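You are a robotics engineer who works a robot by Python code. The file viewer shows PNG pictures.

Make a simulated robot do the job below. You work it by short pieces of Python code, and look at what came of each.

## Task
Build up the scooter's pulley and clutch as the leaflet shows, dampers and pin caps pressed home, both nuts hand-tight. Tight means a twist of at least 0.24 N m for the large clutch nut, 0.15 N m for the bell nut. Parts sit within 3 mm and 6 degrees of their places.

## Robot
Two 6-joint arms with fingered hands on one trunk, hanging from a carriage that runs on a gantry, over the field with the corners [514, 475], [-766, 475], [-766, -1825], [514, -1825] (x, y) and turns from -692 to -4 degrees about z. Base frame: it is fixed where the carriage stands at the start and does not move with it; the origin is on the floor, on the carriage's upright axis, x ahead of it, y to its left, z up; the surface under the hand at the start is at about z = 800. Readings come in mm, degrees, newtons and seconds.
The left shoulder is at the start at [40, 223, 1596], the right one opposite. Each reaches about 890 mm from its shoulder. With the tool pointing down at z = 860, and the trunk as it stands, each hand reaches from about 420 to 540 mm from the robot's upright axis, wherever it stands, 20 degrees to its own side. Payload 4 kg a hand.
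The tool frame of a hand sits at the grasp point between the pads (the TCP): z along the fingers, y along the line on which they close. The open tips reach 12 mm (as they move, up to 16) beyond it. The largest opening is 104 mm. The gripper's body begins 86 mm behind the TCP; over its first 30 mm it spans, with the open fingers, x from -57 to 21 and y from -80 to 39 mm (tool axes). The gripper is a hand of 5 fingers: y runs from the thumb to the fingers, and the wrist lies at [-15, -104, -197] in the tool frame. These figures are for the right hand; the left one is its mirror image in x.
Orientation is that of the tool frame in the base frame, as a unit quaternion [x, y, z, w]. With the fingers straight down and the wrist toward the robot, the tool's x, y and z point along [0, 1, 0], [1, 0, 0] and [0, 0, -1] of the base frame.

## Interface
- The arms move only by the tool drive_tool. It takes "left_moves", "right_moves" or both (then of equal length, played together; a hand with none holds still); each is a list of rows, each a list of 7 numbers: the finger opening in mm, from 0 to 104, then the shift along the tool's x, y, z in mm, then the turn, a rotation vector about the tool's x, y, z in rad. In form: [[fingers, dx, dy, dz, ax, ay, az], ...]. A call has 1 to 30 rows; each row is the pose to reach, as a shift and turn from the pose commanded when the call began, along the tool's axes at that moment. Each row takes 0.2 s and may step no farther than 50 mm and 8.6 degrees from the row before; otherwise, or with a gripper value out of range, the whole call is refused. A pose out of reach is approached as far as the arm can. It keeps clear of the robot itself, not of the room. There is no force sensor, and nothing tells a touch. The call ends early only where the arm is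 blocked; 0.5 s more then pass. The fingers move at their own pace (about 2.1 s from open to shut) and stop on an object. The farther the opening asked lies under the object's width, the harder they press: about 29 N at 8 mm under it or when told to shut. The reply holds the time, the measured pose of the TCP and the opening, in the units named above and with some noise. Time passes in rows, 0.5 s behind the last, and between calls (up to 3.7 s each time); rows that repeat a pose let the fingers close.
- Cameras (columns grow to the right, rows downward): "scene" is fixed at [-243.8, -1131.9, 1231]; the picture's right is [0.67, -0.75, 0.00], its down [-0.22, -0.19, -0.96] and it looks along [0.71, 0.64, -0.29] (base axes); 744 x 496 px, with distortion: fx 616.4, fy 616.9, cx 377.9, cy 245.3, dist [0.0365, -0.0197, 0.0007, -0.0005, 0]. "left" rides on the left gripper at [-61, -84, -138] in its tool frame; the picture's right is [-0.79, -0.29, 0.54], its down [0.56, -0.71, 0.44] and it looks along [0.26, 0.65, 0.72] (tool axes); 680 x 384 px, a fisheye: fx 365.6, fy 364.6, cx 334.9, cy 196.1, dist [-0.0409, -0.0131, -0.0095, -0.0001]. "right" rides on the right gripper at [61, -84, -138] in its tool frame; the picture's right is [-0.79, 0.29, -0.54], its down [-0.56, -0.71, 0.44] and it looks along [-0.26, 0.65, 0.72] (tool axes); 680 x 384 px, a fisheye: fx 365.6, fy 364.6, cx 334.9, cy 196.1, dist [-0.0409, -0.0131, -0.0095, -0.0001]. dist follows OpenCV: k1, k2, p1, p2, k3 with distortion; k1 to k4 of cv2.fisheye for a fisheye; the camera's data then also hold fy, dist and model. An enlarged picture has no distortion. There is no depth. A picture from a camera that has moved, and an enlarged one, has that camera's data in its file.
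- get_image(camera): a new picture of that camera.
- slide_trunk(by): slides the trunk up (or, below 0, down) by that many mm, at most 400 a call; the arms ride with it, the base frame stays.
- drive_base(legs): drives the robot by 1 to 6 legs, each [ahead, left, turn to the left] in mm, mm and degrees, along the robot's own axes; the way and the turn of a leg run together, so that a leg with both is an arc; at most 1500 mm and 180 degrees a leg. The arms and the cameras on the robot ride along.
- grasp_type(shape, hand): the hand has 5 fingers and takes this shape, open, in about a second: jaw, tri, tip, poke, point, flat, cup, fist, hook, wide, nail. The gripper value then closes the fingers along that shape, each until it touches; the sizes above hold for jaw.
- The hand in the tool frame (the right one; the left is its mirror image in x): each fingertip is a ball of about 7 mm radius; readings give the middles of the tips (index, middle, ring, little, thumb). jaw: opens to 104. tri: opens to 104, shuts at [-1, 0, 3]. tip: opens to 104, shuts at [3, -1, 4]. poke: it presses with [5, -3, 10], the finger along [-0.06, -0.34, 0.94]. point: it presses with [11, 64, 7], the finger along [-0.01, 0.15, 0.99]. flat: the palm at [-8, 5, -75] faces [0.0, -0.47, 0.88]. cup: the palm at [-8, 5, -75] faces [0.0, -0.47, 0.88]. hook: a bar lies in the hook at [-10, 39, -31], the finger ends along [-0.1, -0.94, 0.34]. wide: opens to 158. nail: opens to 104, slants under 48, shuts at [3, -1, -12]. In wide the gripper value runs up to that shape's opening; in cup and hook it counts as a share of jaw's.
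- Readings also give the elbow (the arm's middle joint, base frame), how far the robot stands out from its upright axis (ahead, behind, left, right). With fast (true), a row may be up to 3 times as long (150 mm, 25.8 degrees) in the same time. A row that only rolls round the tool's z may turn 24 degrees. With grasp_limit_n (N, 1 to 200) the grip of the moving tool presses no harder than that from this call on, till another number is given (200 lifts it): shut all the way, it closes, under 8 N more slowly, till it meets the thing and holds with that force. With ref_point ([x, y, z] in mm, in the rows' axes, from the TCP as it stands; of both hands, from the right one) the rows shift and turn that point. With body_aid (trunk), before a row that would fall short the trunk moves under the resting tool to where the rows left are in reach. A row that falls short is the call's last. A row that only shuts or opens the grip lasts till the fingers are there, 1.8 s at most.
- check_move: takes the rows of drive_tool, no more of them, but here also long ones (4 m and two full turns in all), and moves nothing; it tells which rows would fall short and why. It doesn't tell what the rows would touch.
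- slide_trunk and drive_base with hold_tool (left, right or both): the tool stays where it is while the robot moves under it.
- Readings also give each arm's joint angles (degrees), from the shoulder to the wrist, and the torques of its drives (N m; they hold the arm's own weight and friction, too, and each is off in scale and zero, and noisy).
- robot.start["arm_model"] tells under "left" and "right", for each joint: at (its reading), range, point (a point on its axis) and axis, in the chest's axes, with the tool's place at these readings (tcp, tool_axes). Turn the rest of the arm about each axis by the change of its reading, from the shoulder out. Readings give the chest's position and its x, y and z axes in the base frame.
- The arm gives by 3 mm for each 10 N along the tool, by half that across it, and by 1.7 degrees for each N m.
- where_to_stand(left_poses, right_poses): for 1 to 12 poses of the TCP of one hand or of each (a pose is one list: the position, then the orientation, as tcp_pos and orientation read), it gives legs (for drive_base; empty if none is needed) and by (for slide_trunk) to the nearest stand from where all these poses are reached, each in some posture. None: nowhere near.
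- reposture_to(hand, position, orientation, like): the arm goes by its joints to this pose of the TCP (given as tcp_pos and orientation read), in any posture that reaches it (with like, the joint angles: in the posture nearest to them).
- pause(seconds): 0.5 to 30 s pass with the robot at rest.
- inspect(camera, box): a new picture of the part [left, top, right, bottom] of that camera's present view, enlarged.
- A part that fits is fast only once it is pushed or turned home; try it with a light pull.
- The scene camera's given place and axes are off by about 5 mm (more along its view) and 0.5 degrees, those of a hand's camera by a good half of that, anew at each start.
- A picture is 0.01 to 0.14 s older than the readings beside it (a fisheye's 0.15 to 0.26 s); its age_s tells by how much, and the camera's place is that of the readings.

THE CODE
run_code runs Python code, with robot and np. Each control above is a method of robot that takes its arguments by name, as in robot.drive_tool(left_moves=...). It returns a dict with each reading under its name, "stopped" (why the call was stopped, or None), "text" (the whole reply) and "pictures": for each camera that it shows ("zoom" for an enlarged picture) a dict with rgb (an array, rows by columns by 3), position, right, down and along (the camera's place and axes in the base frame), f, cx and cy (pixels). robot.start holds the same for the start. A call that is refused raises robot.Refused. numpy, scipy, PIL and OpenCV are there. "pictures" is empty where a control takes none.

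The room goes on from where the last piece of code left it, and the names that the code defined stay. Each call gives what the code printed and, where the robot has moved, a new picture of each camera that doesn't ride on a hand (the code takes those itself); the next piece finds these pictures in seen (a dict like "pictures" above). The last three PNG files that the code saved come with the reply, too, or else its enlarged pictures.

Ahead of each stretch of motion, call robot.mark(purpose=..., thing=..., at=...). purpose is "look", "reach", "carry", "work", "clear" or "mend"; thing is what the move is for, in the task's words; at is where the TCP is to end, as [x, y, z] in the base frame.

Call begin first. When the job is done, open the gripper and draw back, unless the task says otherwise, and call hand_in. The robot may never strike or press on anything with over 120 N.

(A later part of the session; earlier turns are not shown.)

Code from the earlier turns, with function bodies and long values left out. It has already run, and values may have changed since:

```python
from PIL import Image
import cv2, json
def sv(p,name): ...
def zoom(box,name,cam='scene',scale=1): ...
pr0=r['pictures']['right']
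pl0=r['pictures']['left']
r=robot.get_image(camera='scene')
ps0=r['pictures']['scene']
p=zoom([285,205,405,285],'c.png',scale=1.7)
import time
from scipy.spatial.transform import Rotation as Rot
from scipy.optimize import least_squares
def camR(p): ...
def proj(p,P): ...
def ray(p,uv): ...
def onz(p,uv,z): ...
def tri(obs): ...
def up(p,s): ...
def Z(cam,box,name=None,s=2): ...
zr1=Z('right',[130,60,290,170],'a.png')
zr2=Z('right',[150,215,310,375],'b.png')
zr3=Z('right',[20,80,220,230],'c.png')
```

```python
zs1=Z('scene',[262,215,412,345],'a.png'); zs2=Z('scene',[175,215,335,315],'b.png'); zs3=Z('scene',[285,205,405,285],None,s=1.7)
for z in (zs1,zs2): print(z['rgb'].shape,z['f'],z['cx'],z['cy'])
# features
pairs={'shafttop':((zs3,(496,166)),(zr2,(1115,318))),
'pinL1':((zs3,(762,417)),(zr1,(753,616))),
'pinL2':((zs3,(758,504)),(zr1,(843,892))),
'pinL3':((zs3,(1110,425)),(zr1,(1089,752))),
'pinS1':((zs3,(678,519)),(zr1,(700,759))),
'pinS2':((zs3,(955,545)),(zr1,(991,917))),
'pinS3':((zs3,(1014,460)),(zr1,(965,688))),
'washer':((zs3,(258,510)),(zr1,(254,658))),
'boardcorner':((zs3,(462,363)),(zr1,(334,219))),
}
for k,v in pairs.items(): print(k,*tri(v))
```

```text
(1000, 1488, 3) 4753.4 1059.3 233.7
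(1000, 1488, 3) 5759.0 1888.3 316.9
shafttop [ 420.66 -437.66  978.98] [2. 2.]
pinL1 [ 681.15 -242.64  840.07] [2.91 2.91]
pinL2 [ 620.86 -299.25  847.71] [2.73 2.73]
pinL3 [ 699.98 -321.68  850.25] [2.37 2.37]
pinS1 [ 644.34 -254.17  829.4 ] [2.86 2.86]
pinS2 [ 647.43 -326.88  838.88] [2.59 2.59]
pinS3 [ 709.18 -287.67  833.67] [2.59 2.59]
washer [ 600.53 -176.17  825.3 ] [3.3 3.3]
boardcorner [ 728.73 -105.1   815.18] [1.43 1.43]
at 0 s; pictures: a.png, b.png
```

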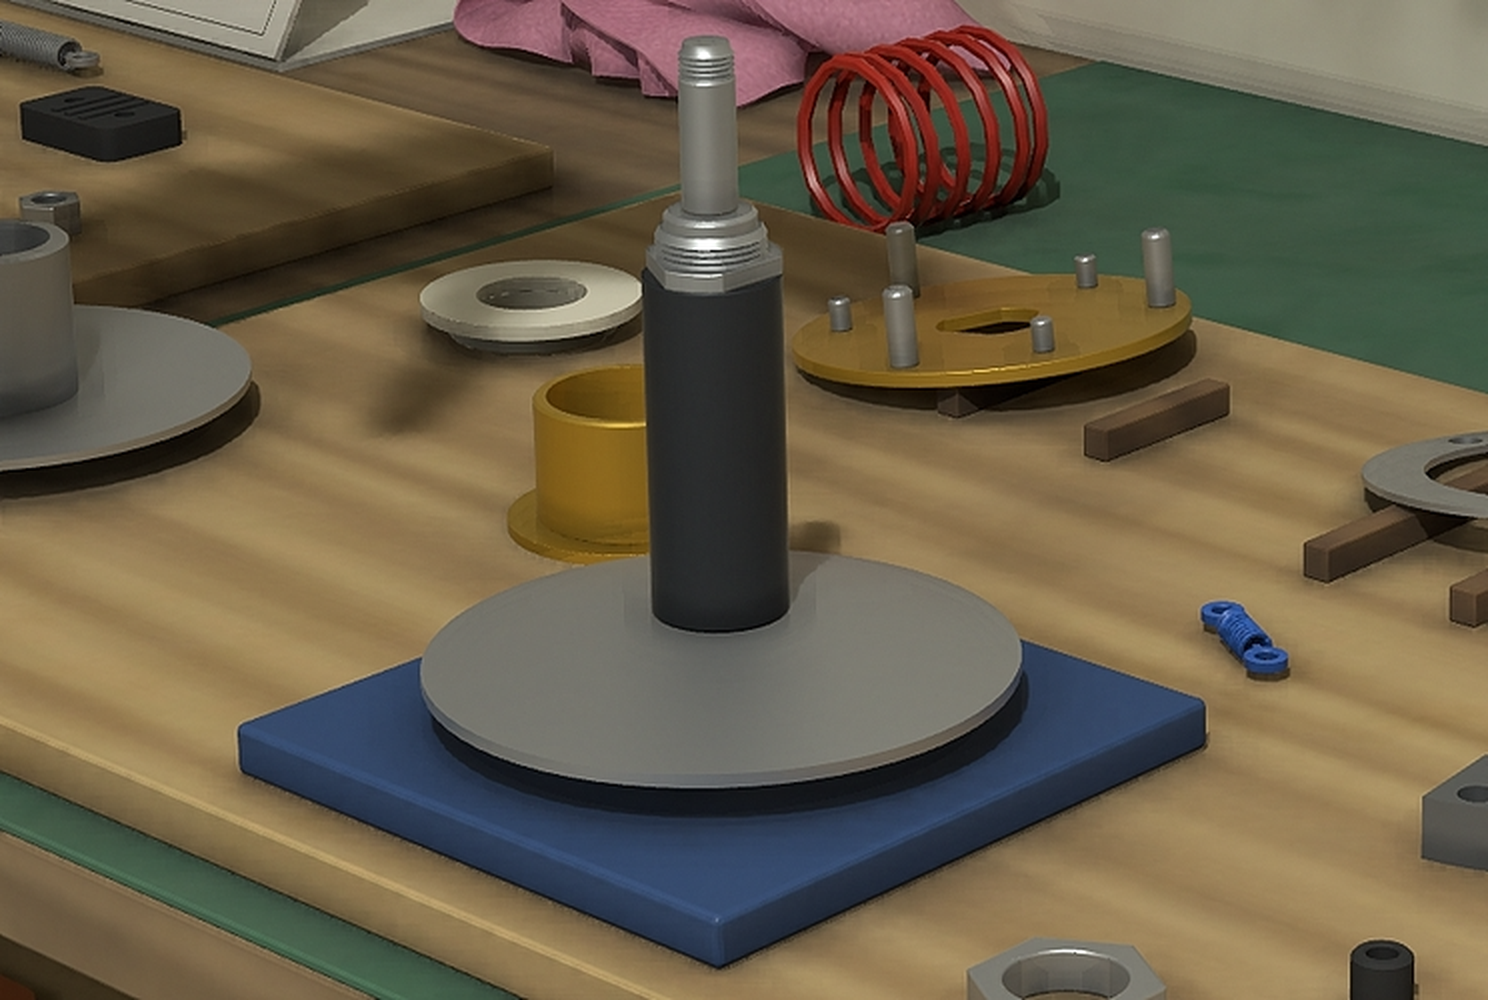

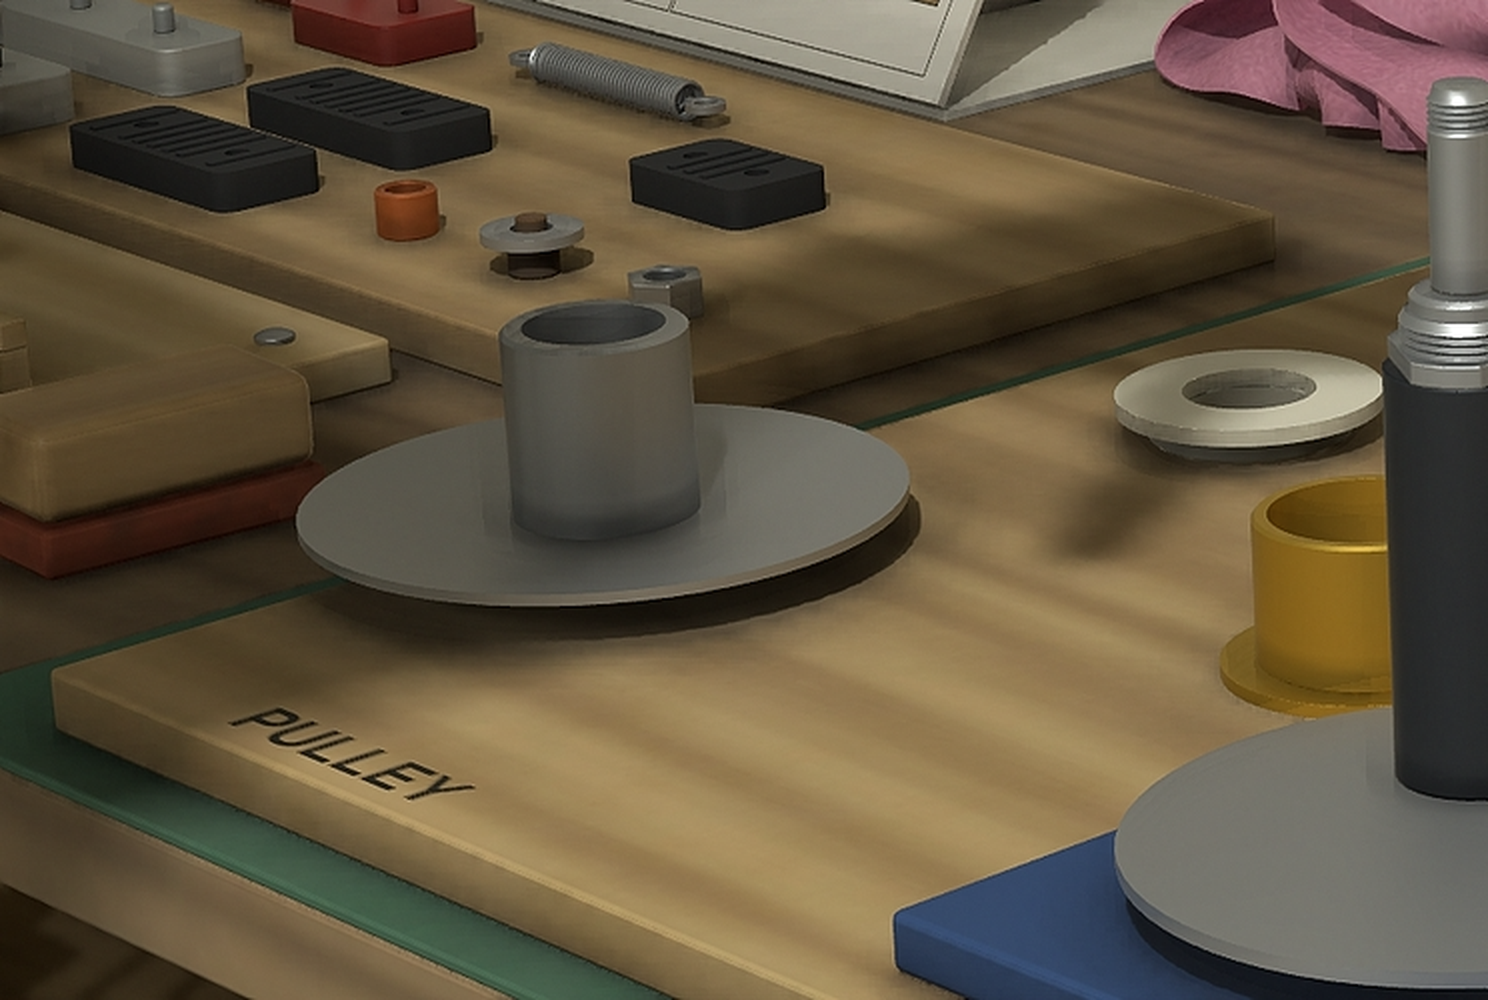

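```python
AM=robot.start['arm_model']
def fk(hand,q,full=False):
    m=AM[hand]; R=np.eye(3); t=np.zeros(3); pts=[]
    for i in range(7):
        p=np.array(m['point'][i],float); a=np.array(m['axis'][i],float)
        pts.append(R@p+t)
        if i==2: continue
        Ri=Rot.from_rotvec(a/np.linalg.norm(a)*np.radians(q[i]-m['at'][i])).as_matrix()
        t=R@(p-Ri@p)+t; R=R@Ri
    P=R@np.array(m['tcp'])+t; Rt=R@np.array(m['tool_axes']).T
    return (P,Rt,np.array(pts)) if full else (P,Rt)
IDX=[0,1,3,4,5,6]
def ik(hand,P,R,q0):
    m=AM[hand]; lo=np.array(m['range'])[IDX,0]; hi=np.array(m['range'])[IDX,1]
    def f(x):
        q=np.zeros(7); q[IDX]=x; p,r=fk(hand,q)
        return np.r_[p-P,Rot.from_matrix(r@R.T).as_rotvec()*300]
    s=least_squares(f,np.clip(np.array(q0,float)[IDX],lo+.01,hi-.01),bounds=(lo,hi),max_nfev=40)
    q=np.zeros(7); q[IDX]=s.x; return q,np.linalg.norm(s.fun)
R0=np.array([[0,1,0],[1,0,0],[0,0,-1.]]).T
def Rz(d): return Rot.from_euler('z',d,degrees=True).as_matrix()
def Rx(d): return Rot.from_euler('x',d,degrees=True).as_matrix()
def Ry(d): return Rot.from_euler('y',d,degrees=True).as_matrix()
def RD(yaw): return Rz(yaw)@R0
def yawrange(hand,P):
    y0=25 if hand=='right' else -25
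    q0,e=ik(hand,np.array(P,float),RD(y0),[20,20,0,80,0,-50,0])
    if e>1: return None
    out=[]
    for sg in(-1,1):
        q=q0; y=y0
        while abs(y)<200:
            q2,e=ik(hand,np.array(P,float),RD(y+sg*10),q)
            if e>1: break
            q=q2;y+=sg*10
        out.append(y)
    return out
for dz in (-450,-550,-650):
    print('dz',dz)
    for x in (250,350,450,550):
        print(x,[ (y,yawrange('right',[x,y,dz])) for y in (100,0,-150,-300,-450)])
parts={'sheave':((240,268),825),'collar':((322,283),815),'nut':((379,346),820),'d1':((420,343),820),'d2':((406,371),820),'d3':((613,409),820),
'shoe1':((450,320),825),'shoe2':((554,381),825),'shoe3':((608,362),825),'sp1':((402,297),816),'sp2':((478,341),816),'sp3':((503,399),816),'ring':((446,277),826),
'cap1':((600,312),820),'cap2':((601,328),820),'cap3':((653,333),820),'bell':((534,299),830),'bnut':((558,428),820),'redspring':((360,233),828),'leafTL':((508,138),1050),'leafBR':((684,331),802),'leafBL':((463,272),802),'boardFR':((578,452),815),'boardBR':((691,335),815)}
for k,(uv,z) in parts.items(): print(k,onz(ps0,uv,z))
```

```text
dz -450
250 [(100, None), (0, None), (-150, None), (-300, [-115, 125]), (-450, None)]
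350 [(100, None), (0, None), (-150, None), (-300, [-115, 105]), (-450, [-105, 55])]
450 [(100, None), (0, None), (-150, [15, 95]), (-300, [-115, 105]), (-450, [-115, 105])]
550 [(100, None), (0, None), (-150, [-15, 145]), (-300, [-165, 135]), (-450, [-145, 85])]
dz -550
250 [(100, None), (0, None), (-150, [25, 115]), (-300, [-135, 125]), (-450, [-135, 145])]
350 [(100, None), (0, None), (-150, [15, 115]), (-300, [-135, 115]), (-450, [-145, 125])]
450 [(100, None), (0, None), (-150, [-5, 145]), (-300, [-155, 135]), (-450, [-175, 115])]
550 [(100, None), (0, None), (-150, [-105, 105]), (-300, [-115, 95]), (-450, [-115, 55])]
dz -650
250 [(100, None), (0, None), (-150, [-25, 175]), (-300, [-165, 165]), (-450, [-175, 155])]
350 [(100, None), (0, None), (-150, [-45, 175]), (-300, [-165, 165]), (-450, [-185, 115])]
450 [(100, None), (0, None), (-150, [-115, 125]), (-300, [-135, 105]), (-450, [-125, 55])]
550 [(100, None), (0, [-15, 55]), (-150, [-55, 65]), (-300, [-75, 45]), (-450, None)]
sheave [ 446.72 -143.99  825.  ]
collar [ 515.15 -309.97  815.  ]
nut [ 378.94 -577.98  820.  ]
d1 [ 427.47 -617.21  820.  ]
d2 [ 346.75 -656.06  820.  ]
d3 [ 442.27 -902.93  820.  ]
shoe1 [ 517.49 -608.    825.  ]
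shoe2 [ 448.36 -822.53  825.  ]
shoe3 [ 547.25 -853.65  825.  ]
sp1 [ 559.96 -472.53  816.  ]
sp2 [ 498.57 -673.83  816.  ]
sp3 [ 378.41 -788.76  816.  ]
ring [ 676.61 -485.63  826.  ]
cap1 [ 722.52 -769.35  820.  ]
cap2 [ 661.25 -796.67  820.  ]
cap3 [ 697.21 -863.61  820.  ]
bell [ 678.19 -670.59  830.  ]
bnut [ 359.92 -871.85  820.  ]
redspring [ 786.54 -154.34  828.  ]
leafTL [1034.99 -395.04 1050.  ]
leafBR [ 780.04 -886.33  802.  ]
leafBL [ 779.7  -455.81  802.  ]
boardFR [ 339.45 -905.74  815.  ]
boardBR [ 740.75 -906.36  815.  ]
at 0 s; pictures: none, as the robot has not moved
```

```python
from scipy.ndimage import map_coordinates, gaussian_filter
from scipy.spatial.transform import Slerp
# ---------- camera corrections ----------
CAL={'scene':np.zeros(6),'right':np.zeros(6),'left':np.zeros(6)}   # rotvec(rad, cam axes), shift (mm, cam axes)
def corr(p,c=None):
    c=CAL[p['cam']] if c is None else c
    R=camR(p); q=dict(p); R2=Rot.from_rotvec(c[:3]).as_matrix().T@R
    q['position']=p['position']+R.T@c[3:6]; q['right'],q['down'],q['along']=R2; return q
def shot(cam,box=None,s=1):
    if box is None: p=robot.get_image(camera=cam)['pictures'][cam]
    else: p=robot.inspect(camera=cam,box=[int(round(b)) for b in box])['pictures']['zoom']
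    p=dict(p); p['cam']=cam
    return up(p,s) if s!=1 else p
for z in (zr1,zr2,zr3,pr0): z['cam']='right'
for z in (zs1,zs2,zs3,ps0): z['cam']='scene'
def look(cam,P,half,s=1):
    "enlarged picture centred on world point P, covering about +-half mm"
    g=corr(ps0 if cam=='scene' else shot(cam)); P=np.array(P,float)
    uv=proj(g,P)[0]; d=np.linalg.norm(P-g['position']); h=half/d*g['f']
    W,H=(744,496) if cam=='scene' else (680,384)
    hx,hy=(h*1.5,h) if cam=='scene' else (h,h)
    hx=min(hx,W/2-1);hy=min(hy,H/2-1)
    u=np.clip(uv[0],hx,W-hx); v=np.clip(uv[1],hy,H-hy)
    return shot(cam,[u-hx,v-hy,u+hx,v+hy],s)
def basis(a):
    a=np.array(a,float); a/=np.linalg.norm(a); t=np.array([1,0,0.]) if abs(a[0])<.8 else np.array([0,1,0.])
    u=t-a*(t@a); u/=np.linalg.norm(u); return u,np.cross(a,u),a
def circ(c,r,a=(0,0,1),rng=(0,360),n=60,cam=None):
    "circle; with cam, the angles count from the side that faces the camera"
    u,v,a=basis(a); c=np.array(c,float)
    if cam is not None:
        d=cam['position']-c; u=d-a*(d@a); u/=np.linalg.norm(u); v=np.cross(a,u)
    t=np.radians(np.linspace(rng[0],rng[1],n))[:,None]
    return c+r*(np.cos(t)*u+np.sin(t)*v)
def seg(A,B,n=15): return np.linspace(np.array(A,float),np.array(B,float),n)
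def sil(cam,c,r,z0,z1,a=(0,0,1),n=15):
    _,_,a=basis(a); c=np.array(c,float); d=cam['position']-c; d-=a*(d@a); D=np.linalg.norm(d); u=d/D; v=np.cross(a,u)
    cs=r/D; sn=np.sqrt(1-cs*cs)
    return [seg(c+r*(cs*u+sg*sn*v)+a*z0,c+r*(cs*u+sg*sn*v)+a*z1,n) for sg in(-1,1)]
def _pn(p,curves):
    U=[];N=[]
    for C in curves:
        uv=proj(p,C); t=np.gradient(uv,axis=0); t/=np.maximum(np.linalg.norm(t,axis=1,keepdims=True),1e-9)
        U.append(uv);N.append(np.c_[-t[:,1],t[:,0]])
    return np.vstack(U),np.vstack(N)
def edges(p,U,N,w,thr=2.0):
    if 'sm' not in p: p['sm']=gaussian_filter(np.sqrt(p['rgb'].astype(np.float32)/255)*255,(1.0,1.0,0))
    im=p['sm']; s=np.arange(-w-1,w+1.01,.5); Q=U[:,None,:]+s[None,:,None]*N[:,None,:]
    T=np.c_[N[:,1],-N[:,0]]; pr=0
    for o in(-1.5,0,1.5):
        Q2=Q+o*T[:,None,:]
        pr=pr+np.stack([map_coordinates(im[...,k],[Q2[...,1],Q2[...,0]],order=1,mode='nearest') for k in range(3)],-1)/3
    g=np.linalg.norm(np.gradient(pr,axis=1),axis=-1)*2
    pk=np.zeros_like(g); pk[:,1:-1]=np.where((g[:,1:-1]>=g[:,:-2])&(g[:,1:-1]>=g[:,2:]),g[:,1:-1],0)
    sc=np.sqrt(pk)*np.exp(-.5*(s/(w*.8))**2); i=np.clip(sc.argmax(1),1,len(s)-2); k=np.arange(len(U))
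    a,b,c=g[k,i-1],g[k,i],g[k,i+1]; off=s[i]+.5*np.clip(.5*(a-c)/np.minimum(a-2*b+c,-1e-6),-1,1)
    ok=(pk[k,i]>thr)&(U[:,0]>2)&(U[:,1]>2)&(U[:,0]<im.shape[1]-3)&(U[:,1]<im.shape[0]-3)
    if 'mask' in p:
        ok&=~p['mask'][np.clip(U[:,1].astype(int),0,im.shape[0]-1),np.clip(U[:,0].astype(int),0,im.shape[1]-1)]
    return U+off[:,None]*N,ok
def efit(views,model,x0,ws=(10,6,4,3,2),prior=None,cams=None,verbose=True):
    "views: pictures; model(x,cam,i)->curves; prior: sigma per parameter; cams(x,i)->camera"
    x=np.array(x0,float); x00=x.copy(); fixed=[corr(v) for v in views]
    gc=(lambda x,i:fixed[i]) if cams is None else cams
    sig=np.full(len(x),1e3) if prior is None else np.array(prior,float)
    for w in ws:
        D=[]
        for i,v in enumerate(views):
            c=gc(x,i); U,N=_pn(c,model(x,c,i)); E,ok=edges(v,U,N,w); D.append((E,N,ok))
        def f(y):
            out=[]
            for i,(E,N,ok) in enumerate(D):
                c=gc(y,i); U=proj(c,np.vstack(model(y,c,i))); r=((U-E)*N).sum(1)[ok]; k=max(w/4,.7)
                out.append(np.sign(r)*k*np.sqrt(np.log1p((r/k)**2)))
            return np.concatenate(out+[(y-x00)/sig*2])
        s=least_squares(f,x,x_scale='jac',max_nfev=15); x=s.x
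    if verbose:
        st=[]
        for i,(E,N,ok) in enumerate(D):
            c=gc(x,i); r=((proj(c,np.vstack(model(x,c,i)))-E)*N).sum(1)
            st.append('%d%% in, med %.2f'%(100*np.mean(ok&(abs(r)<1.2)),np.median(abs(r[ok])) if ok.any() else -1))
        print('fit',x,st)
    return x
def draw(p,curves=(),pts=(),s=1,cam=None,crop=None,col=(0,255,0)):
    c=corr(p) if cam is None else cam
    im=cv2.resize(p['rgb'],None,fx=s,fy=s,interpolation=cv2.INTER_CUBIC) if s!=1 else p['rgb'].copy()
    im=np.ascontiguousarray(im)
    for C in curves:
        for u in (proj(c,C)+.5)*s-.5:
            if abs(u).max()<1e4: cv2.circle(im,(int(u[0]*16),int(u[1]*16)),14,col,-1,cv2.LINE_AA,4)
    for P in pts:
        u=(proj(c,P)[0]+.5)*s-.5
        if abs(u).max()<1e4: cv2.drawMarker(im,(int(round(u[0])),int(round(u[1]))),(255,0,255),cv2.MARKER_CROSS,12,1)
    return im if crop is None else im[int(crop[1]*s):int(crop[3]*s),int(crop[0]*s):int(crop[2]*s)]
def show(ims,name='a.png',gamma=1):
    if not isinstance(ims,(list,tuple)): ims=[ims]
    ims=[i['rgb'] if isinstance(i,dict) else i for i in ims]; H=max(i.shape[0] for i in ims)
    o=np.hstack([np.pad(i,((0,H-i.shape[0]),(0,0),(0,0))) for i in ims])
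    if gamma!=1: o=(255*(o/255.)**gamma).astype(np.uint8)
    Image.fromarray(o).save(name)
sA=shot('scene',[355,300,505,400]); sB=shot('scene',[485,335,635,445]); sC=shot('scene',[395,255,545,355])
show(up(sA,1.6),'a.png'); show(up(sB,1.6),'b.png'); show(up(sC,1.6),'c.png')
```

```text
at 0 s; pictures: a.png, b.png, c.png
```

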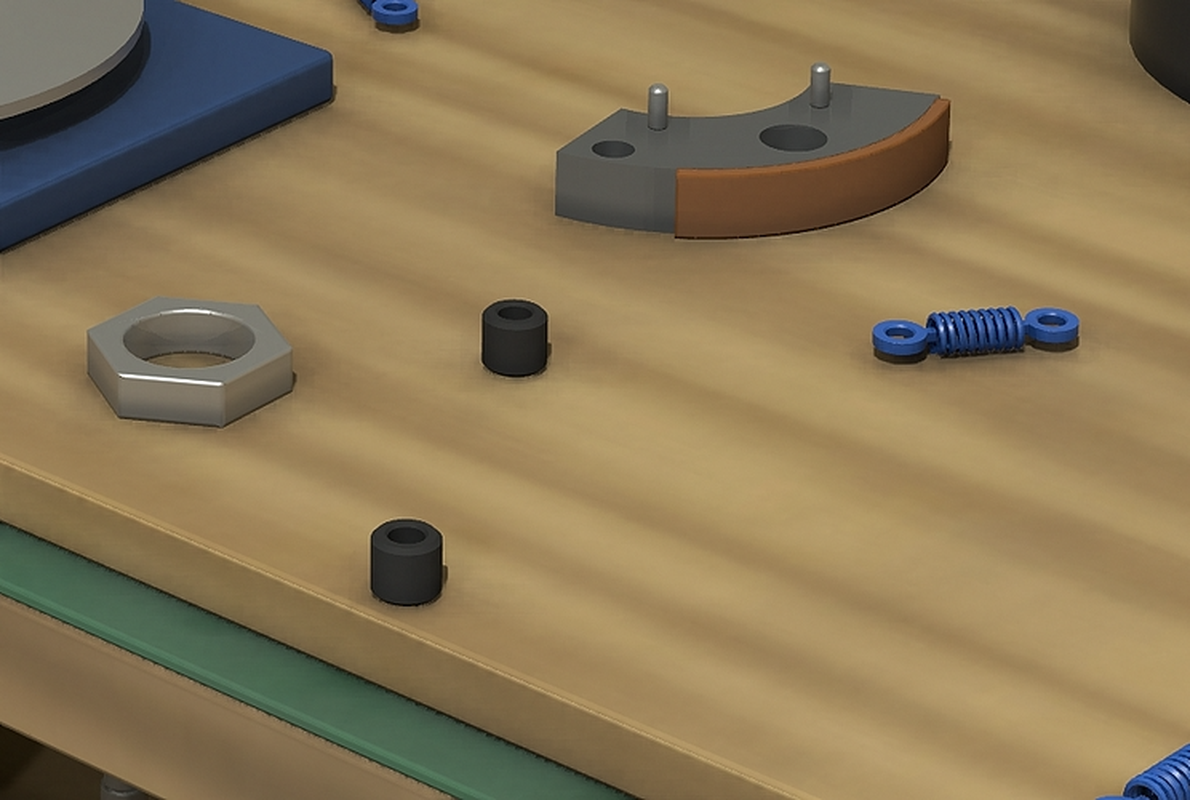

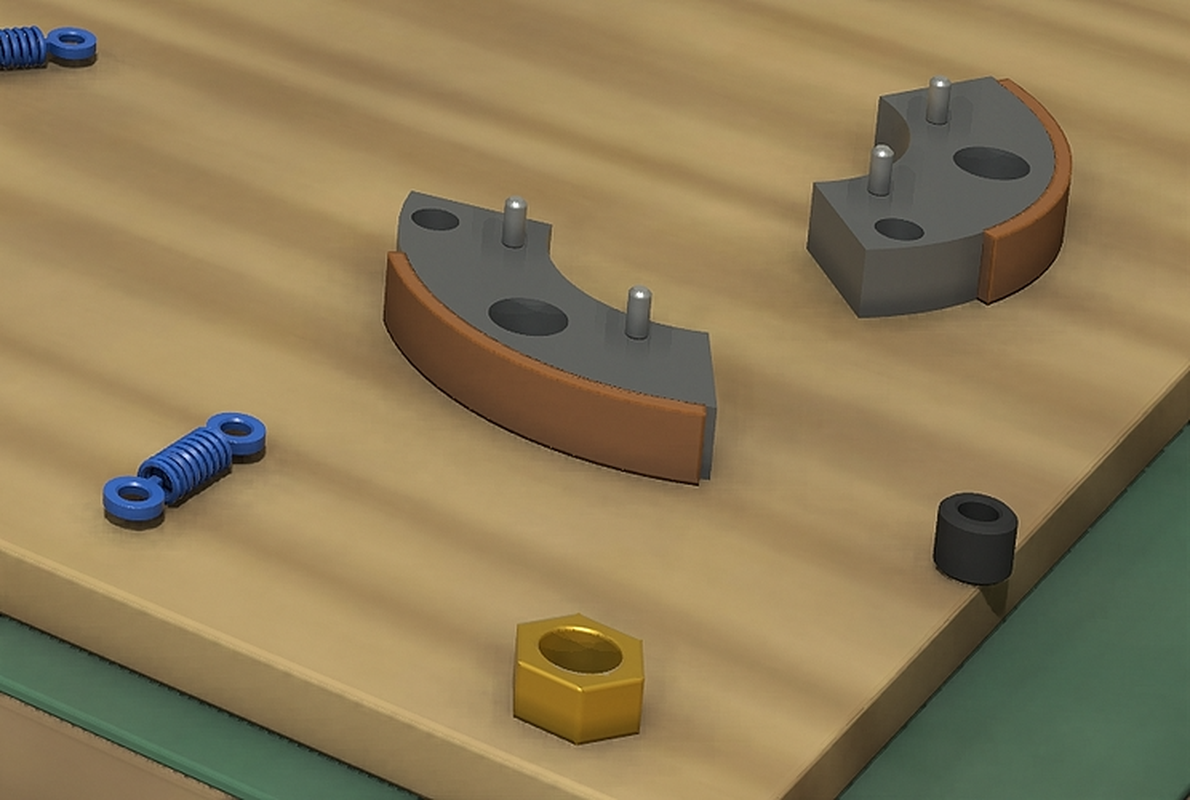

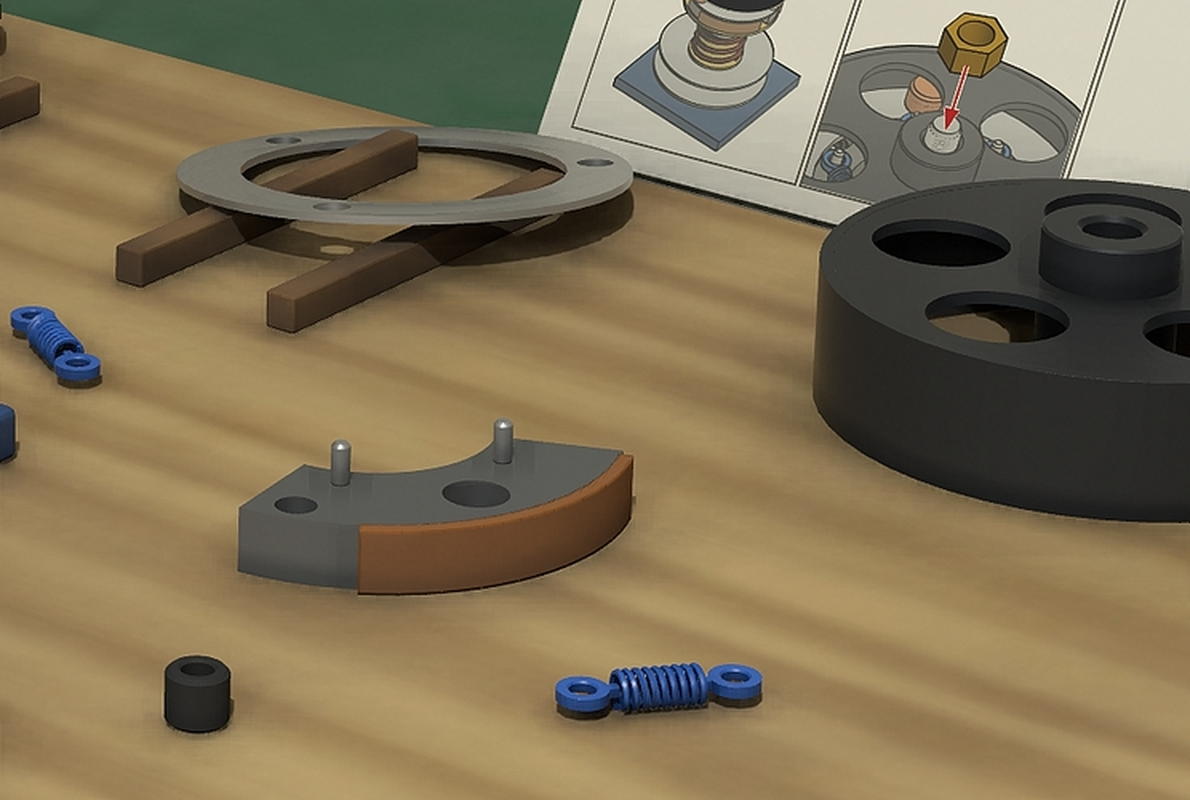

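```python
S=robot.start
def pose(r,h='right'): return np.array(r[h+'_tcp_pos'],float),Rot.from_quat(r[h+'_orientation']).as_matrix()
def tips(r,h='right'):
    P,R=pose(r,h); return np.array(r[h+'_fingertips'])@R.T+P
def ball(cam,c,r,n=30,rng=(0,360)):
    d=np.array(c)-cam['position']; return circ(c,r,d,rng,n)
h1=shot('scene',[230,55,350,135]); h2=shot('scene',[105,60,195,120])
a=draw(h1,[ball(h1,c,7) for c in tips(S)],tips(S),s=1.3); b=draw(h2,[ball(h2,c,7) for c in tips(S,'left')],tips(S,'left'),s=1.0)
show([a,b],'a.png')
h3=shot('right',[320,130,440,250]); show(draw(h3,[ball(h3,c,7) for c in tips(S)],tips(S)),'b.png')
```

```text
at 0 s; pictures: a.png, b.png
```

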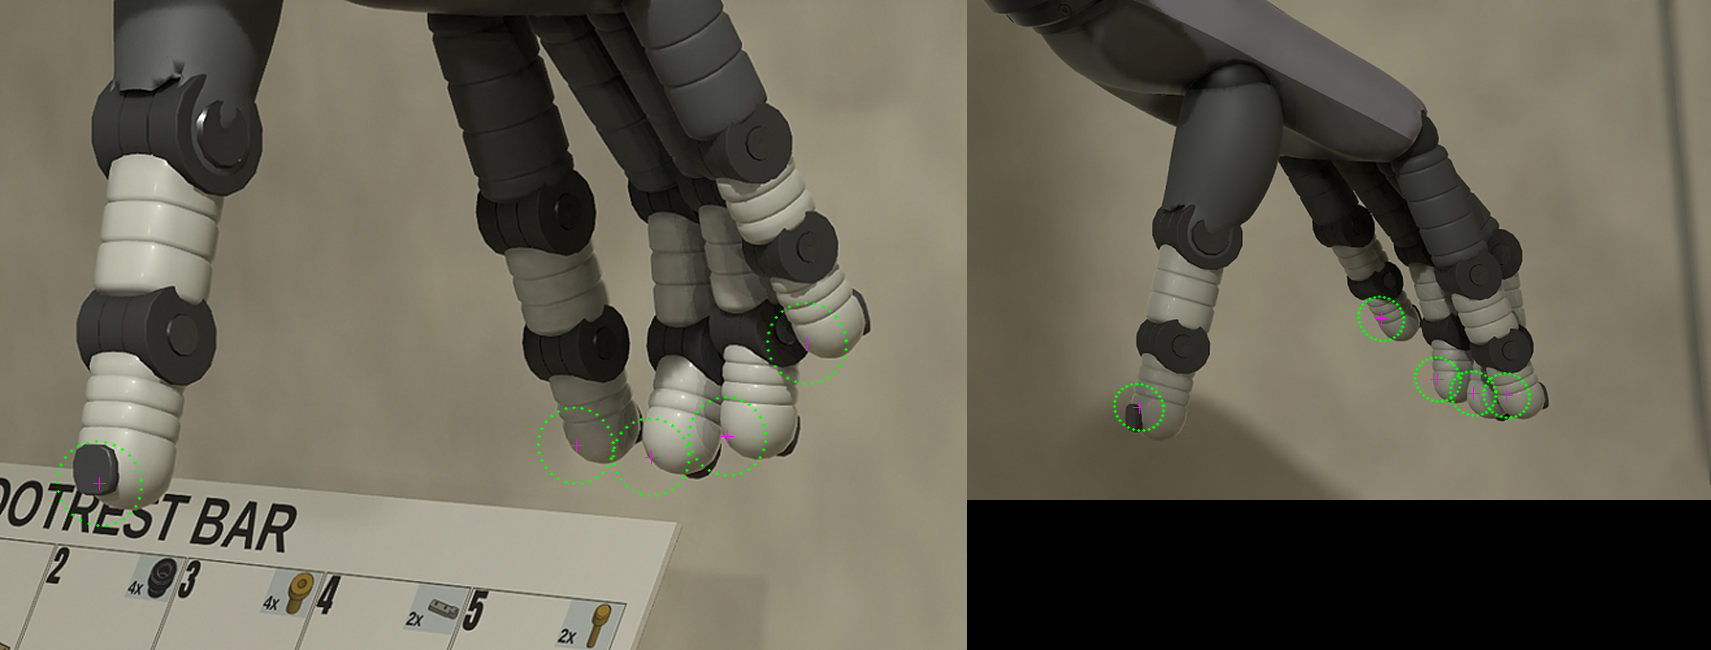

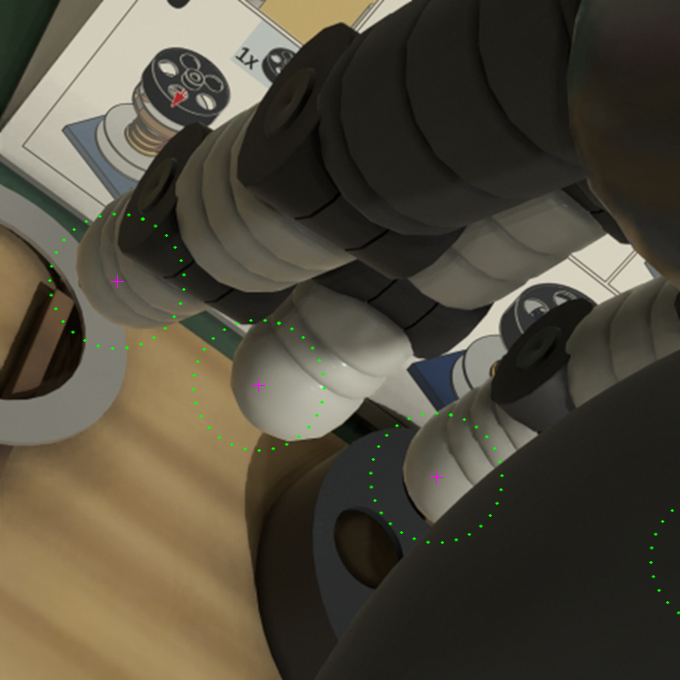

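```python
ST={'r':S}; LOG=[]; GRIP={'right':104,'left':104}
def cur(h='right'): return pose(ST['r'],h)
def chest(r=None):
    r=r or ST['r']; return np.array(r['chest position'],float)
def ypr(R):
    "yaw of the closing axis, lean about it (+ = hand leans to its little-finger side), pitch"
    e=Rot.from_matrix(R@R0.T).as_euler('ZYX',degrees=True); return np.array([e[0],e[2],e[1]])
def RT(yaw=0,lean=0,pitch=0): return Rz(yaw)@Ry(pitch)@Rx(lean)@R0
def rep(r,h='right'):
    P,R=pose(r,h); print('t=%.1f'%r['clock'],'stopped',r['stopped'],P,'ypr',ypr(R),'w',r[h+'_grip_width'],'q',np.round(r[h+'_joint angles']).astype(int),'chest',r['chest position'])
def upd(r,h='right',quiet=False):
    ST['r']=r; LOG.append({k:v for k,v in r.items() if k!='pictures'})
    if not quiet: rep(r,h)
    if r['stopped']: print(r['text'][:600])
    return r
def plan(P0,R0_,g0,wps,v=40,w=7.5,blend=30,n=None):
    "wps: (P,R,grip[,speed]) ; corner-rounded, eased path; returns list of (P,R,g)"
    Ps=[np.array(P0,float)];Rs=[R0_];Gs=[g0];Vs=[]
    for k in wps:
        Ps.append(Ps[-1] if k[0] is None else np.array(k[0],float)); Rs.append(Rs[-1] if k[1] is None else k[1]); Gs.append(Gs[-1] if k[2] is None else k[2]); Vs.append(k[3] if len(k)>3 else v)
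    T=[0]
    for i in range(len(wps)):
        a=np.degrees(Rot.from_matrix(Rs[i+1]@Rs[i].T).magnitude())
        T.append(T[-1]+max(np.linalg.norm(Ps[i+1]-Ps[i])/Vs[i],a/w,1e-2))
    T=np.array(T); sl=Slerp(T,Rot.from_matrix(np.array(Rs))); Ps=np.array(Ps)
    pos=lambda t:np.array([np.interp(t,T,Ps[:,k]) for k in range(3)])
    def posb(t):
        for i in range(1,len(T)-1):
            la=np.linalg.norm(Ps[i]-Ps[i-1]);lb=np.linalg.norm(Ps[i+1]-Ps[i])
            if min(la,lb)<1e-3 or blend<=0: continue
            ta=(T[i]-T[i-1])*min(.45,blend/la); tb=(T[i+1]-T[i])*min(.45,blend/lb)
            if T[i]-ta<t<T[i]+tb:
                u=(t-T[i]+ta)/(ta+tb); u=.5*(t-T[i]+ta)/ta if t<T[i] else .5+.5*(t-T[i])/tb
                return (1-u)**2*pos(T[i]-ta)+2*u*(1-u)*Ps[i]+u*u*pos(T[i]+tb)
        return pos(t)
    N=n or int(np.ceil(T[-1]+(1.2 if T[-1]>1.5 else 0)))
    wt=np.ones(N)
    if N>=3: wt[0]=.5; wt[-1]=.35
    ts=np.minimum(np.cumsum(wt)/wt.sum()*T[-1],T[-1])
    return [(posb(t),sl(t).as_matrix(),float(np.interp(t,T,Gs))) for t in ts]
def torows(P0,R0_,path):
    return [[round(float(g),2),*map(float,np.round(R0_.T@(P-P0),3)),*map(float,np.round(Rot.from_matrix(R0_.T@R).as_rotvec(),5))] for P,R,g in path]
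def simq(path,h='right',q=None,ch=None):
    q=np.array(ST['r'][h+'_joint angles']) if q is None else q; ch=chest() if ch is None else np.array(ch,float); Q=[];E=[]
    for P,R,g in path:
        q,e=ik(h,P-ch,R,q); Q.append(q);E.append(e)
    return np.array(Q),np.array(E)
CMD={h:pose(S,h) for h in('left','right')}
def go(wps,h='right',ref='meas',dry=False,limit=None,hold=0,quiet=False,**kw):
    "move along waypoints given for the measured pose (ref='meas') or for the commanded one (ref='cmd')"
    P0,R0_=cur(h) if ref=='meas' else CMD[h]
    path=plan(P0,R0_,GRIP[h],wps,**kw); path+=path[-1:]*hold
    if dry:
        Q,E=simq(path,h); print(len(path),'rows; err',E.max().round(1),'qmin',Q.min(0).round(),'qmax',Q.max(0).round(),'step',abs(np.diff(Q,axis=0)).max().round() if len(Q)>1 else 0)
        print(robot.check_move(**{h+'_moves':torows(P0,R0_,path[::max(1,int(np.ceil(len(path)/29)))]+path[-1:])})['text'][:500]); return path
    return run(path,P0,R0_,h,limit,quiet)
def run(path,P0,R0_,h='right',limit=None,quiet=False):
    while path:
        part,path=path[:30],path[30:]
        a={h+'_moves':torows(P0,R0_,part)}
        if limit: a['grasp_limit_n']=limit
        r=robot.drive_tool(**a); P0,R0_,GRIP[h]=part[-1]; CMD[h]=(P0,R0_); upd(r,h,quiet or bool(path))
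        if r['stopped']: break
    return r
SH=np.array([420.,-438,0])
for ch in ([150,50,1486],[200,50,1486],[150,100,1500]):
  print(ch)
  for nm,P,R in [('sheave',[447,-144,855],RT(20,25)),('sheave hi',[447,-144,1030],RT(20,25)),('shaft hi',[420,-438,1040],RT(0,25)),('shaft',[420,-438,885],RT(0,25)),('collar',[515,-310,835],RT(0,25)),('spring',[787,-154,828],RT(90,-45)),('spr hi',[420,-438,1030],RT(0,45)),('spr lo',[420,-438,900],RT(0,45)),('washer',[600,-176,822],RT(0,0)),('plate',[667,-289,822],RT(0,0))]:
    q,e=ik('right',np.array(P)-ch,R,S['right_joint angles']); print('  ',nm,q.round(),round(e,1))
print(RT(0,25)[:,2],ypr(RT(20,25,3)))
print(ik('left',np.array([260,430,-420.]),R0,S['left_joint angles']))
```

```text
[150, 50, 1486]
   sheave [-22.   9.   0. 100.  48. -53. -27.] 0.0
   sheave hi [-28.  17.   0. 134.  42. -69.  -1.] 0.0
   shaft hi [-60.  76.   0.  92.   8.  22.  82.] 39.0
   shaft [-30.  53.   0.  82. 113. -30. -43.] 0.0
   collar [-13.  26.   0.  81.  66. -37. -20.] 0.0
   spring [-66. 147.   0. 112. 101.  36. -60.] 314.1
   spr hi [-48.  65.   0.  77. -13.  47. 107.] 0.0
   spr lo [-12.  41.   0.  34. -49.  69. 106.] 0.0
   washer [ -2.  -6.   0.  73.  -8. -35.   3.] 0.0
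   plate [ 12.   7.   0.  58.  12. -33.  -7.] 0.0
[200, 50, 1486]
   sheave [-29.  10.   0. 105.  50. -50. -29.] 0.0
   sheave hi [-38.  20.   0. 139.  42. -63.  -1.] 0.0
   shaft hi [-66.  74.   0.  92.  18.  28.  70.] 57.3
   shaft [-39.  57.   0.  83. 130. -27. -57.] 0.0
   collar [-22.  29.   0.  87.  69. -33. -21.] 0.0
   spring [-66. 147.   0. 116. 105.  36. -65.] 296.8
   spr hi [-66.  73.   0.  84.  11.  46.  86.] 3.5
   spr lo [-22.  42.   0.  40. -42.  68. 102.] 0.0
   washer [-10.  -6.   0.  82.  -7. -35.   2.] 0.0
   plate [  2.   8.   0.  70.  12. -35.  -5.] 0.0
[150, 100, 1500]
   sheave [-20.  17.   0.  95.  58. -50. -31.] 0.0
   sheave hi [-32.  34.   0. 129.  52. -55.   2.] 0.0
   shaft hi [-62.  78.   0.  84.  12.  30.  80.] 20.1
   shaft [-21.  51.   0.  65. 119. -41. -55.] 0.0
   collar [ -8.  31.   0.  70.  80. -38. -33.] 0.0
   spring [-66. 147.   0. 111. 104.  33. -62.] 313.4
   spr hi [-33.  59.   0.  57. -28.  62. 113.] 0.0
   spr lo [  7.  41.   0.   2. -58.  81.  94.] 14.3
   washer [ -1.   1.   0.  70.   1. -33.  -0.] 0.0
   plate [ 16.  12.   0.  48.  24. -29. -17.] 0.0
[ 0.    0.42 -0.91] [20. 25.  3.]
(array([-62.28,  70.42,   0.  , 126.27, -16.34, -37.75,  83.22]), np.float64(48.62127692530197))
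at 0 s; pictures: none, as the robot has not moved
```

```python
_A={h:(np.array(AM[h]['point'],float),np.array([np.array(a)/max(np.linalg.norm(a),1e-9) for a in AM[h]['axis']]),np.array(AM[h]['at']),np.array(AM[h]['range'])) for h in AM}
def _rod(a,t):
    K=np.array([[0,-a[2],a[1]],[a[2],0,-a[0]],[-a[1],a[0],0]]); return np.eye(3)+np.sin(t)*K+(1-np.cos(t))*K@K
def fkJ(h,q):
    pt,ax,at,_=_A[h]; R=np.eye(3);t=np.zeros(3);ps=[];as_=[]
    for i in IDX:
        ps.append(R@pt[i]+t);as_.append(R@ax[i]); Ri=_rod(ax[i],np.radians(q[i]-at[i])); t=R@(pt[i]-Ri@pt[i])+t;R=R@Ri
    P=R@np.array(AM[h]['tcp'])+t; as_=np.array(as_); ps=np.array(ps)
    return P,R@np.array(AM[h]['tool_axes']).T,np.vstack([np.cross(as_,P-ps).T,as_.T*200])
def ik(h,P,R,q0,it=60):
    q=np.array(q0,float); rg=_A[h][3]
    for k in range(it):
        p,r,J=fkJ(h,q); e=np.r_[P-p,cv2.Rodrigues(R@r.T)[0].ravel()*200]; n=np.linalg.norm(e)
        if n<.05: break
        d=np.linalg.solve(J.T@J+np.eye(6)*(20+.05*n*n),J.T@e); d*=min(1,.3/max(abs(d).max(),1e-9))
        q[IDX]+=np.degrees(d); q=np.clip(q,rg[:,0],rg[:,1])
    return q,n
QN=np.array([5,10,0,85,10,-55,0.])
def comfy(q,h='right'):
    rg=_A[h][3]; return min(min(q[i]-rg[i,0],rg[i,1]-q[i]) for i in IDX)>5 and q[5]<-17 and q[3]>20
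def yr(P,lean=0,pitch=0):
    best=None
    for y0 in (10,50,-40):
        q0,e=ik('right',np.array(P,float),RT(y0,lean,pitch),QN)
        if e<1 and comfy(q0): break
    else: return '   --    '
    out=[]
    for sg in(-1,1):
        q=q0;y=y0
        while abs(y)<200:
            q,e=ik('right',np.array(P,float),RT(y+sg*10,lean,pitch),q)
            if e>1 or not comfy(q): break
            y+=sg*10
        out.append(y)
    return '%4d,%4d'%tuple(out)
for lean in (0,25):
  for dz in (-420,-520,-620):
    print('lean',lean,'dz',dz,' y=-100,-200,-300,-400,-500')
    for x in (300,400,500,600):
        print('  ',x,' | '.join(yr([x,y,dz],lean) for y in (-100,-200,-300,-400,-500)))
```

```text
lean 0 dz -420  y=-100,-200,-300,-400,-500
   300    --     |    --     |   40, 110 |  -90, -20 |    --    
   400    --     |   10,  80 | -100,  90 |  -90, 100 |   30, 100
   500   50,  80 |    0,  80 | -100,  90 | -100,  90 | -120,  90
   600   30, 110 |  -40, 110 | -120, 100 | -120,  80 | -110,  50
lean 0 dz -520  y=-100,-200,-300,-400,-500
   300    --     |   10, 100 | -120, 110 | -110, 120 |   40, 120
   400    --     |    0, 100 | -120, 100 | -120, 110 | -130, 110
   500   40, 160 |  -20, 120 | -140, 120 | -160, 110 | -140,  70
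   600   20,  90 |  -90,  80 |  -90,  70 |  -90,  50 |  -80,  20
lean 0 dz -620  y=-100,-200,-300,-400,-500
   300   50, 140 |  -10, 130 | -150, 130 | -150, 140 | -170, 140
   400   40, 170 |  -40, 170 | -160, 160 | -170, 150 | -150,  70
   500   20, 100 | -100, 100 | -110,  90 | -110,  60 | -100,  30
   600  -20,  50 |  -40,  50 |  -50,  30 |  -40,  10 |    --    
lean 25 dz -420  y=-100,-200,-300,-400,-500
   300   30,  50 |   30,  70 |  -70,  80 |   40,  80 |   40,  80
   400   20,  50 |  -30,  60 |  -80,  70 | -130,  70 |    0,  60
   500   10,  70 |  -40,  60 | -130,  60 | -140,  60 | -150,  40
   600  -10,  70 |  -60,  60 | -140,  50 | -140,  30 | -140,  10
lean 25 dz -520  y=-100,-200,-300,-400,-500
   300   10,  70 |  -30,  70 |  -90,  80 | -150,  80 |    0,  80
   400   10,  80 |  -40,  80 | -150,  80 | -150,  80 | -160,  50
   500  -10,  90 |  -50,  90 | -150,  70 | -150,  50 | -160,  20
   600  -20,  40 | -100,  40 | -120,  30 | -120,  10 | -120, -10
lean 25 dz -620  y=-100,-200,-300,-400,-500
   300    0, 110 |  -60, 100 | -140, 100 | -150, 110 |  -20,  40
   400  -10, 100 |  -70, 100 | -140,  80 | -150,  50 | -150,  10
   500  -20,  50 | -100,  50 | -130,  40 | -130,  10 | -120, -10
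   600  -60,  10 |  -80,  10 |  -90,   0 |  -80, -20 |    --
at 0 s; pictures: none, as the robot has not moved
```

```python
robot.mark(purpose='reach',thing='moving sheave',at=[447,-144,855])
pR=plan(*cur('right'),104,[([425,-175,1130],RT(20,25),80)],n=9)
pL=plan(*cur('left'),104,[([400,360,1180],RT(-10,0),104)],n=9)
a=dict(right_moves=torows(*cur('right'),pR),left_moves=torows(*cur('left'),pL))
print(robot.check_move(**a)['text'])
print(simq(pR)[0].round()[-1],simq(pL,'left')[0].round()[-1])
V={}  # stored views
V['s0']=[shot('right',b) for b in ([130,60,290,220],[150,215,310,375],[20,90,180,250],[260,130,380,250],[300,250,400,350],[380,284,480,384])]
r=upd(robot.grasp_type(shape='tri',hand='right')); print(r['right_fingertips'])
r=upd(robot.drive_tool(**a)); GRIP['right']=80; rep(r,'left'); print(r['right_fingertips'])
g=shot('right'); show(up(g,1.5),'a.png')
```

```text
every row is in reach
left fingertips at the last pose, as now bent (base frame): [[455.0, 339.0, 1176.0], [459.0, 360.0, 1175.0], [463.0, 381.0, 1179.0], [463.0, 405.0, 1197.0], [342.0, 371.0, 1177.0]]
right fingertips at the last pose, as now bent (base frame): [[477.0, -144.0, 1132.0], [484.0, -161.0, 1123.0], [491.0, -181.0, 1117.0], [497.0, -210.0, 1124.0], [370.0, -194.0, 1129.0]]
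[ -4.   6.   0. 114.  37. -79.  -6.] [-17.  38.   0. 127.  29. -66.  13.]
t=0.9 stopped None [ 335.9 -417.4 1156.4] ypr [-0.   -0.08  0.08] w 103.6 q [-45  64   0 125  11 -39  55] chest [-0.3, 0.1, 1596.1]
[[10.6, 57.8, 3.2], [-9.2, 58.8, 4.3], [-26.4, -7.3, -49.9], [-41.7, -10.4, -55.4], [0.4, -58.8, 2.1]]
t=3.2 stopped None [ 426.4 -174.2 1131.4] ypr [20.   24.87 -0.07] w 79.1 q [ -4   6   0 114  37 -79  -6] chest [-0.3, -0.0, 1596.1]
t=3.2 stopped None [ 400.2  360.  1178.5] ypr [-10.07  -0.07  -0.09] w 103.6 q [-18  38   0 127  29 -66  13] chest [-0.3, -0.0, 1596.1]
[[10.1, 51.0, 4.9], [-10.2, 44.6, 3.4], [-26.2, -6.1, -55.1], [-41.6, -9.8, -62.3], [0.9, -43.2, 3.3]]
at 3 s; pictures: scene, a.png
```

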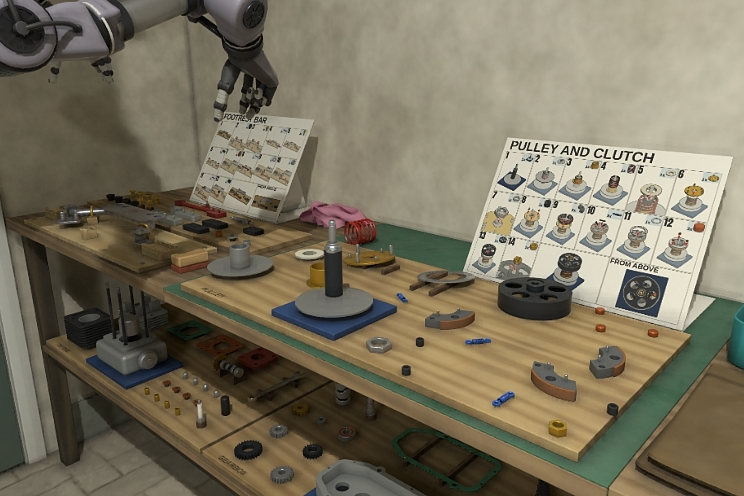

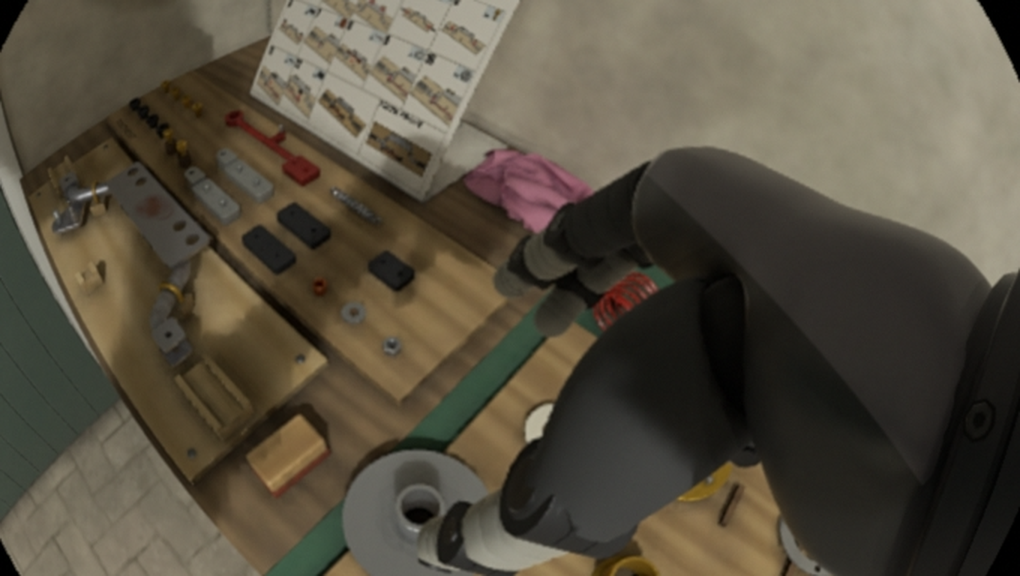

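```python
def tiles(cam='right',size=150,xs=None,ys=None):
    xs=xs or [0,130,260,390,520]; ys=ys or [0,117,234]
    return [shot(cam,[x,y,x+size,y+size]) for x in xs for y in ys]
def vview(T,P,half,n=500,raw=False):
    "virtual pinhole picture aimed at P, made of the tiles T (keeps the camera's own axes, so corrections apply)"
    c=corr(T[0]); Rc=camR(c); d=Rc@(np.array(P,float)-c['position']); D=np.linalg.norm(d); d/=D
    f=n/2/(half/D)*d[2]; cx=n/2-f*d[0]/d[2]; cy=n/2-f*d[1]/d[2]
    out=np.zeros((n,n,3),np.uint8); best=np.full((n,n),-1.); u,v=np.meshgrid(np.arange(n),np.arange(n)); a=(u-cx)/f; b=(v-cy)/f
    for t in T:
        if 'model' in t: continue
        x=(a*t['f']+t['cx']).astype(np.float32); y=(b*t['f']+t['cy']).astype(np.float32); H,W=t['rgb'].shape[:2]
        ok=(x>=1)&(y>=1)&(x<W-2)&(y<H-2); sc=np.where(ok,t['f'],-1); m=sc>best
        if m.any(): out[m]=cv2.remap(t['rgb'],x,y,cv2.INTER_CUBIC)[m]; best[m]=sc[m]
    q={k:T[0][k] for k in('position','right','down','along','cam')}; q.update(rgb=out,f=f,cx=cx,cy=cy,mask=cv2.dilate((best<0).astype(np.uint8),np.ones((9,9)))>0); return q
t0=time.time(); V['s1']=tiles(); print(time.time()-t0,[round(t['f']) for t in V['s1']])
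V['scene0']=[shot('scene',[x,y,x+135,y+90]) for x in (60,180,300,420,540,609) for y in (170,245,320,395)]; print(time.time()-t0,[round(t['f']) for t in V['scene0']])
HS=[(ST['r'],shot('scene',[195,60,315,140]))]; HS.insert(0,(S,h1))
r=upd(robot.slide_trunk(by=-126))
V['s2']=tiles(); HS.append((r,look('scene',cur()[0],70)))
g=shot('right'); show(up(g,1.5),'a.png')
```

```text
22.15861964225769 [340, 697, 335, 1138, 1353, 1159, 1384, 1599, 1412, 1138, 1352, 1159, 340, 695, 335]
47.973689556121826 [3441, 3441, 3438, 3444, 3415, 3413, 3415, 3417, 3399, 3399, 3401, 3407, 3407, 3407, 3409, 3413, 3436, 3434, 3432, 3432, 3444, 3444, 3438, 3444]
t=5.3 stopped None [ 427.3 -174.9 1003.9] ypr [20.   24.87 -0.07] w 81.5 q [ -4   6   0 114  37 -79  -6] chest [-0.2, 0.9, 1472.4]
at 5 s; pictures: scene, a.png
```

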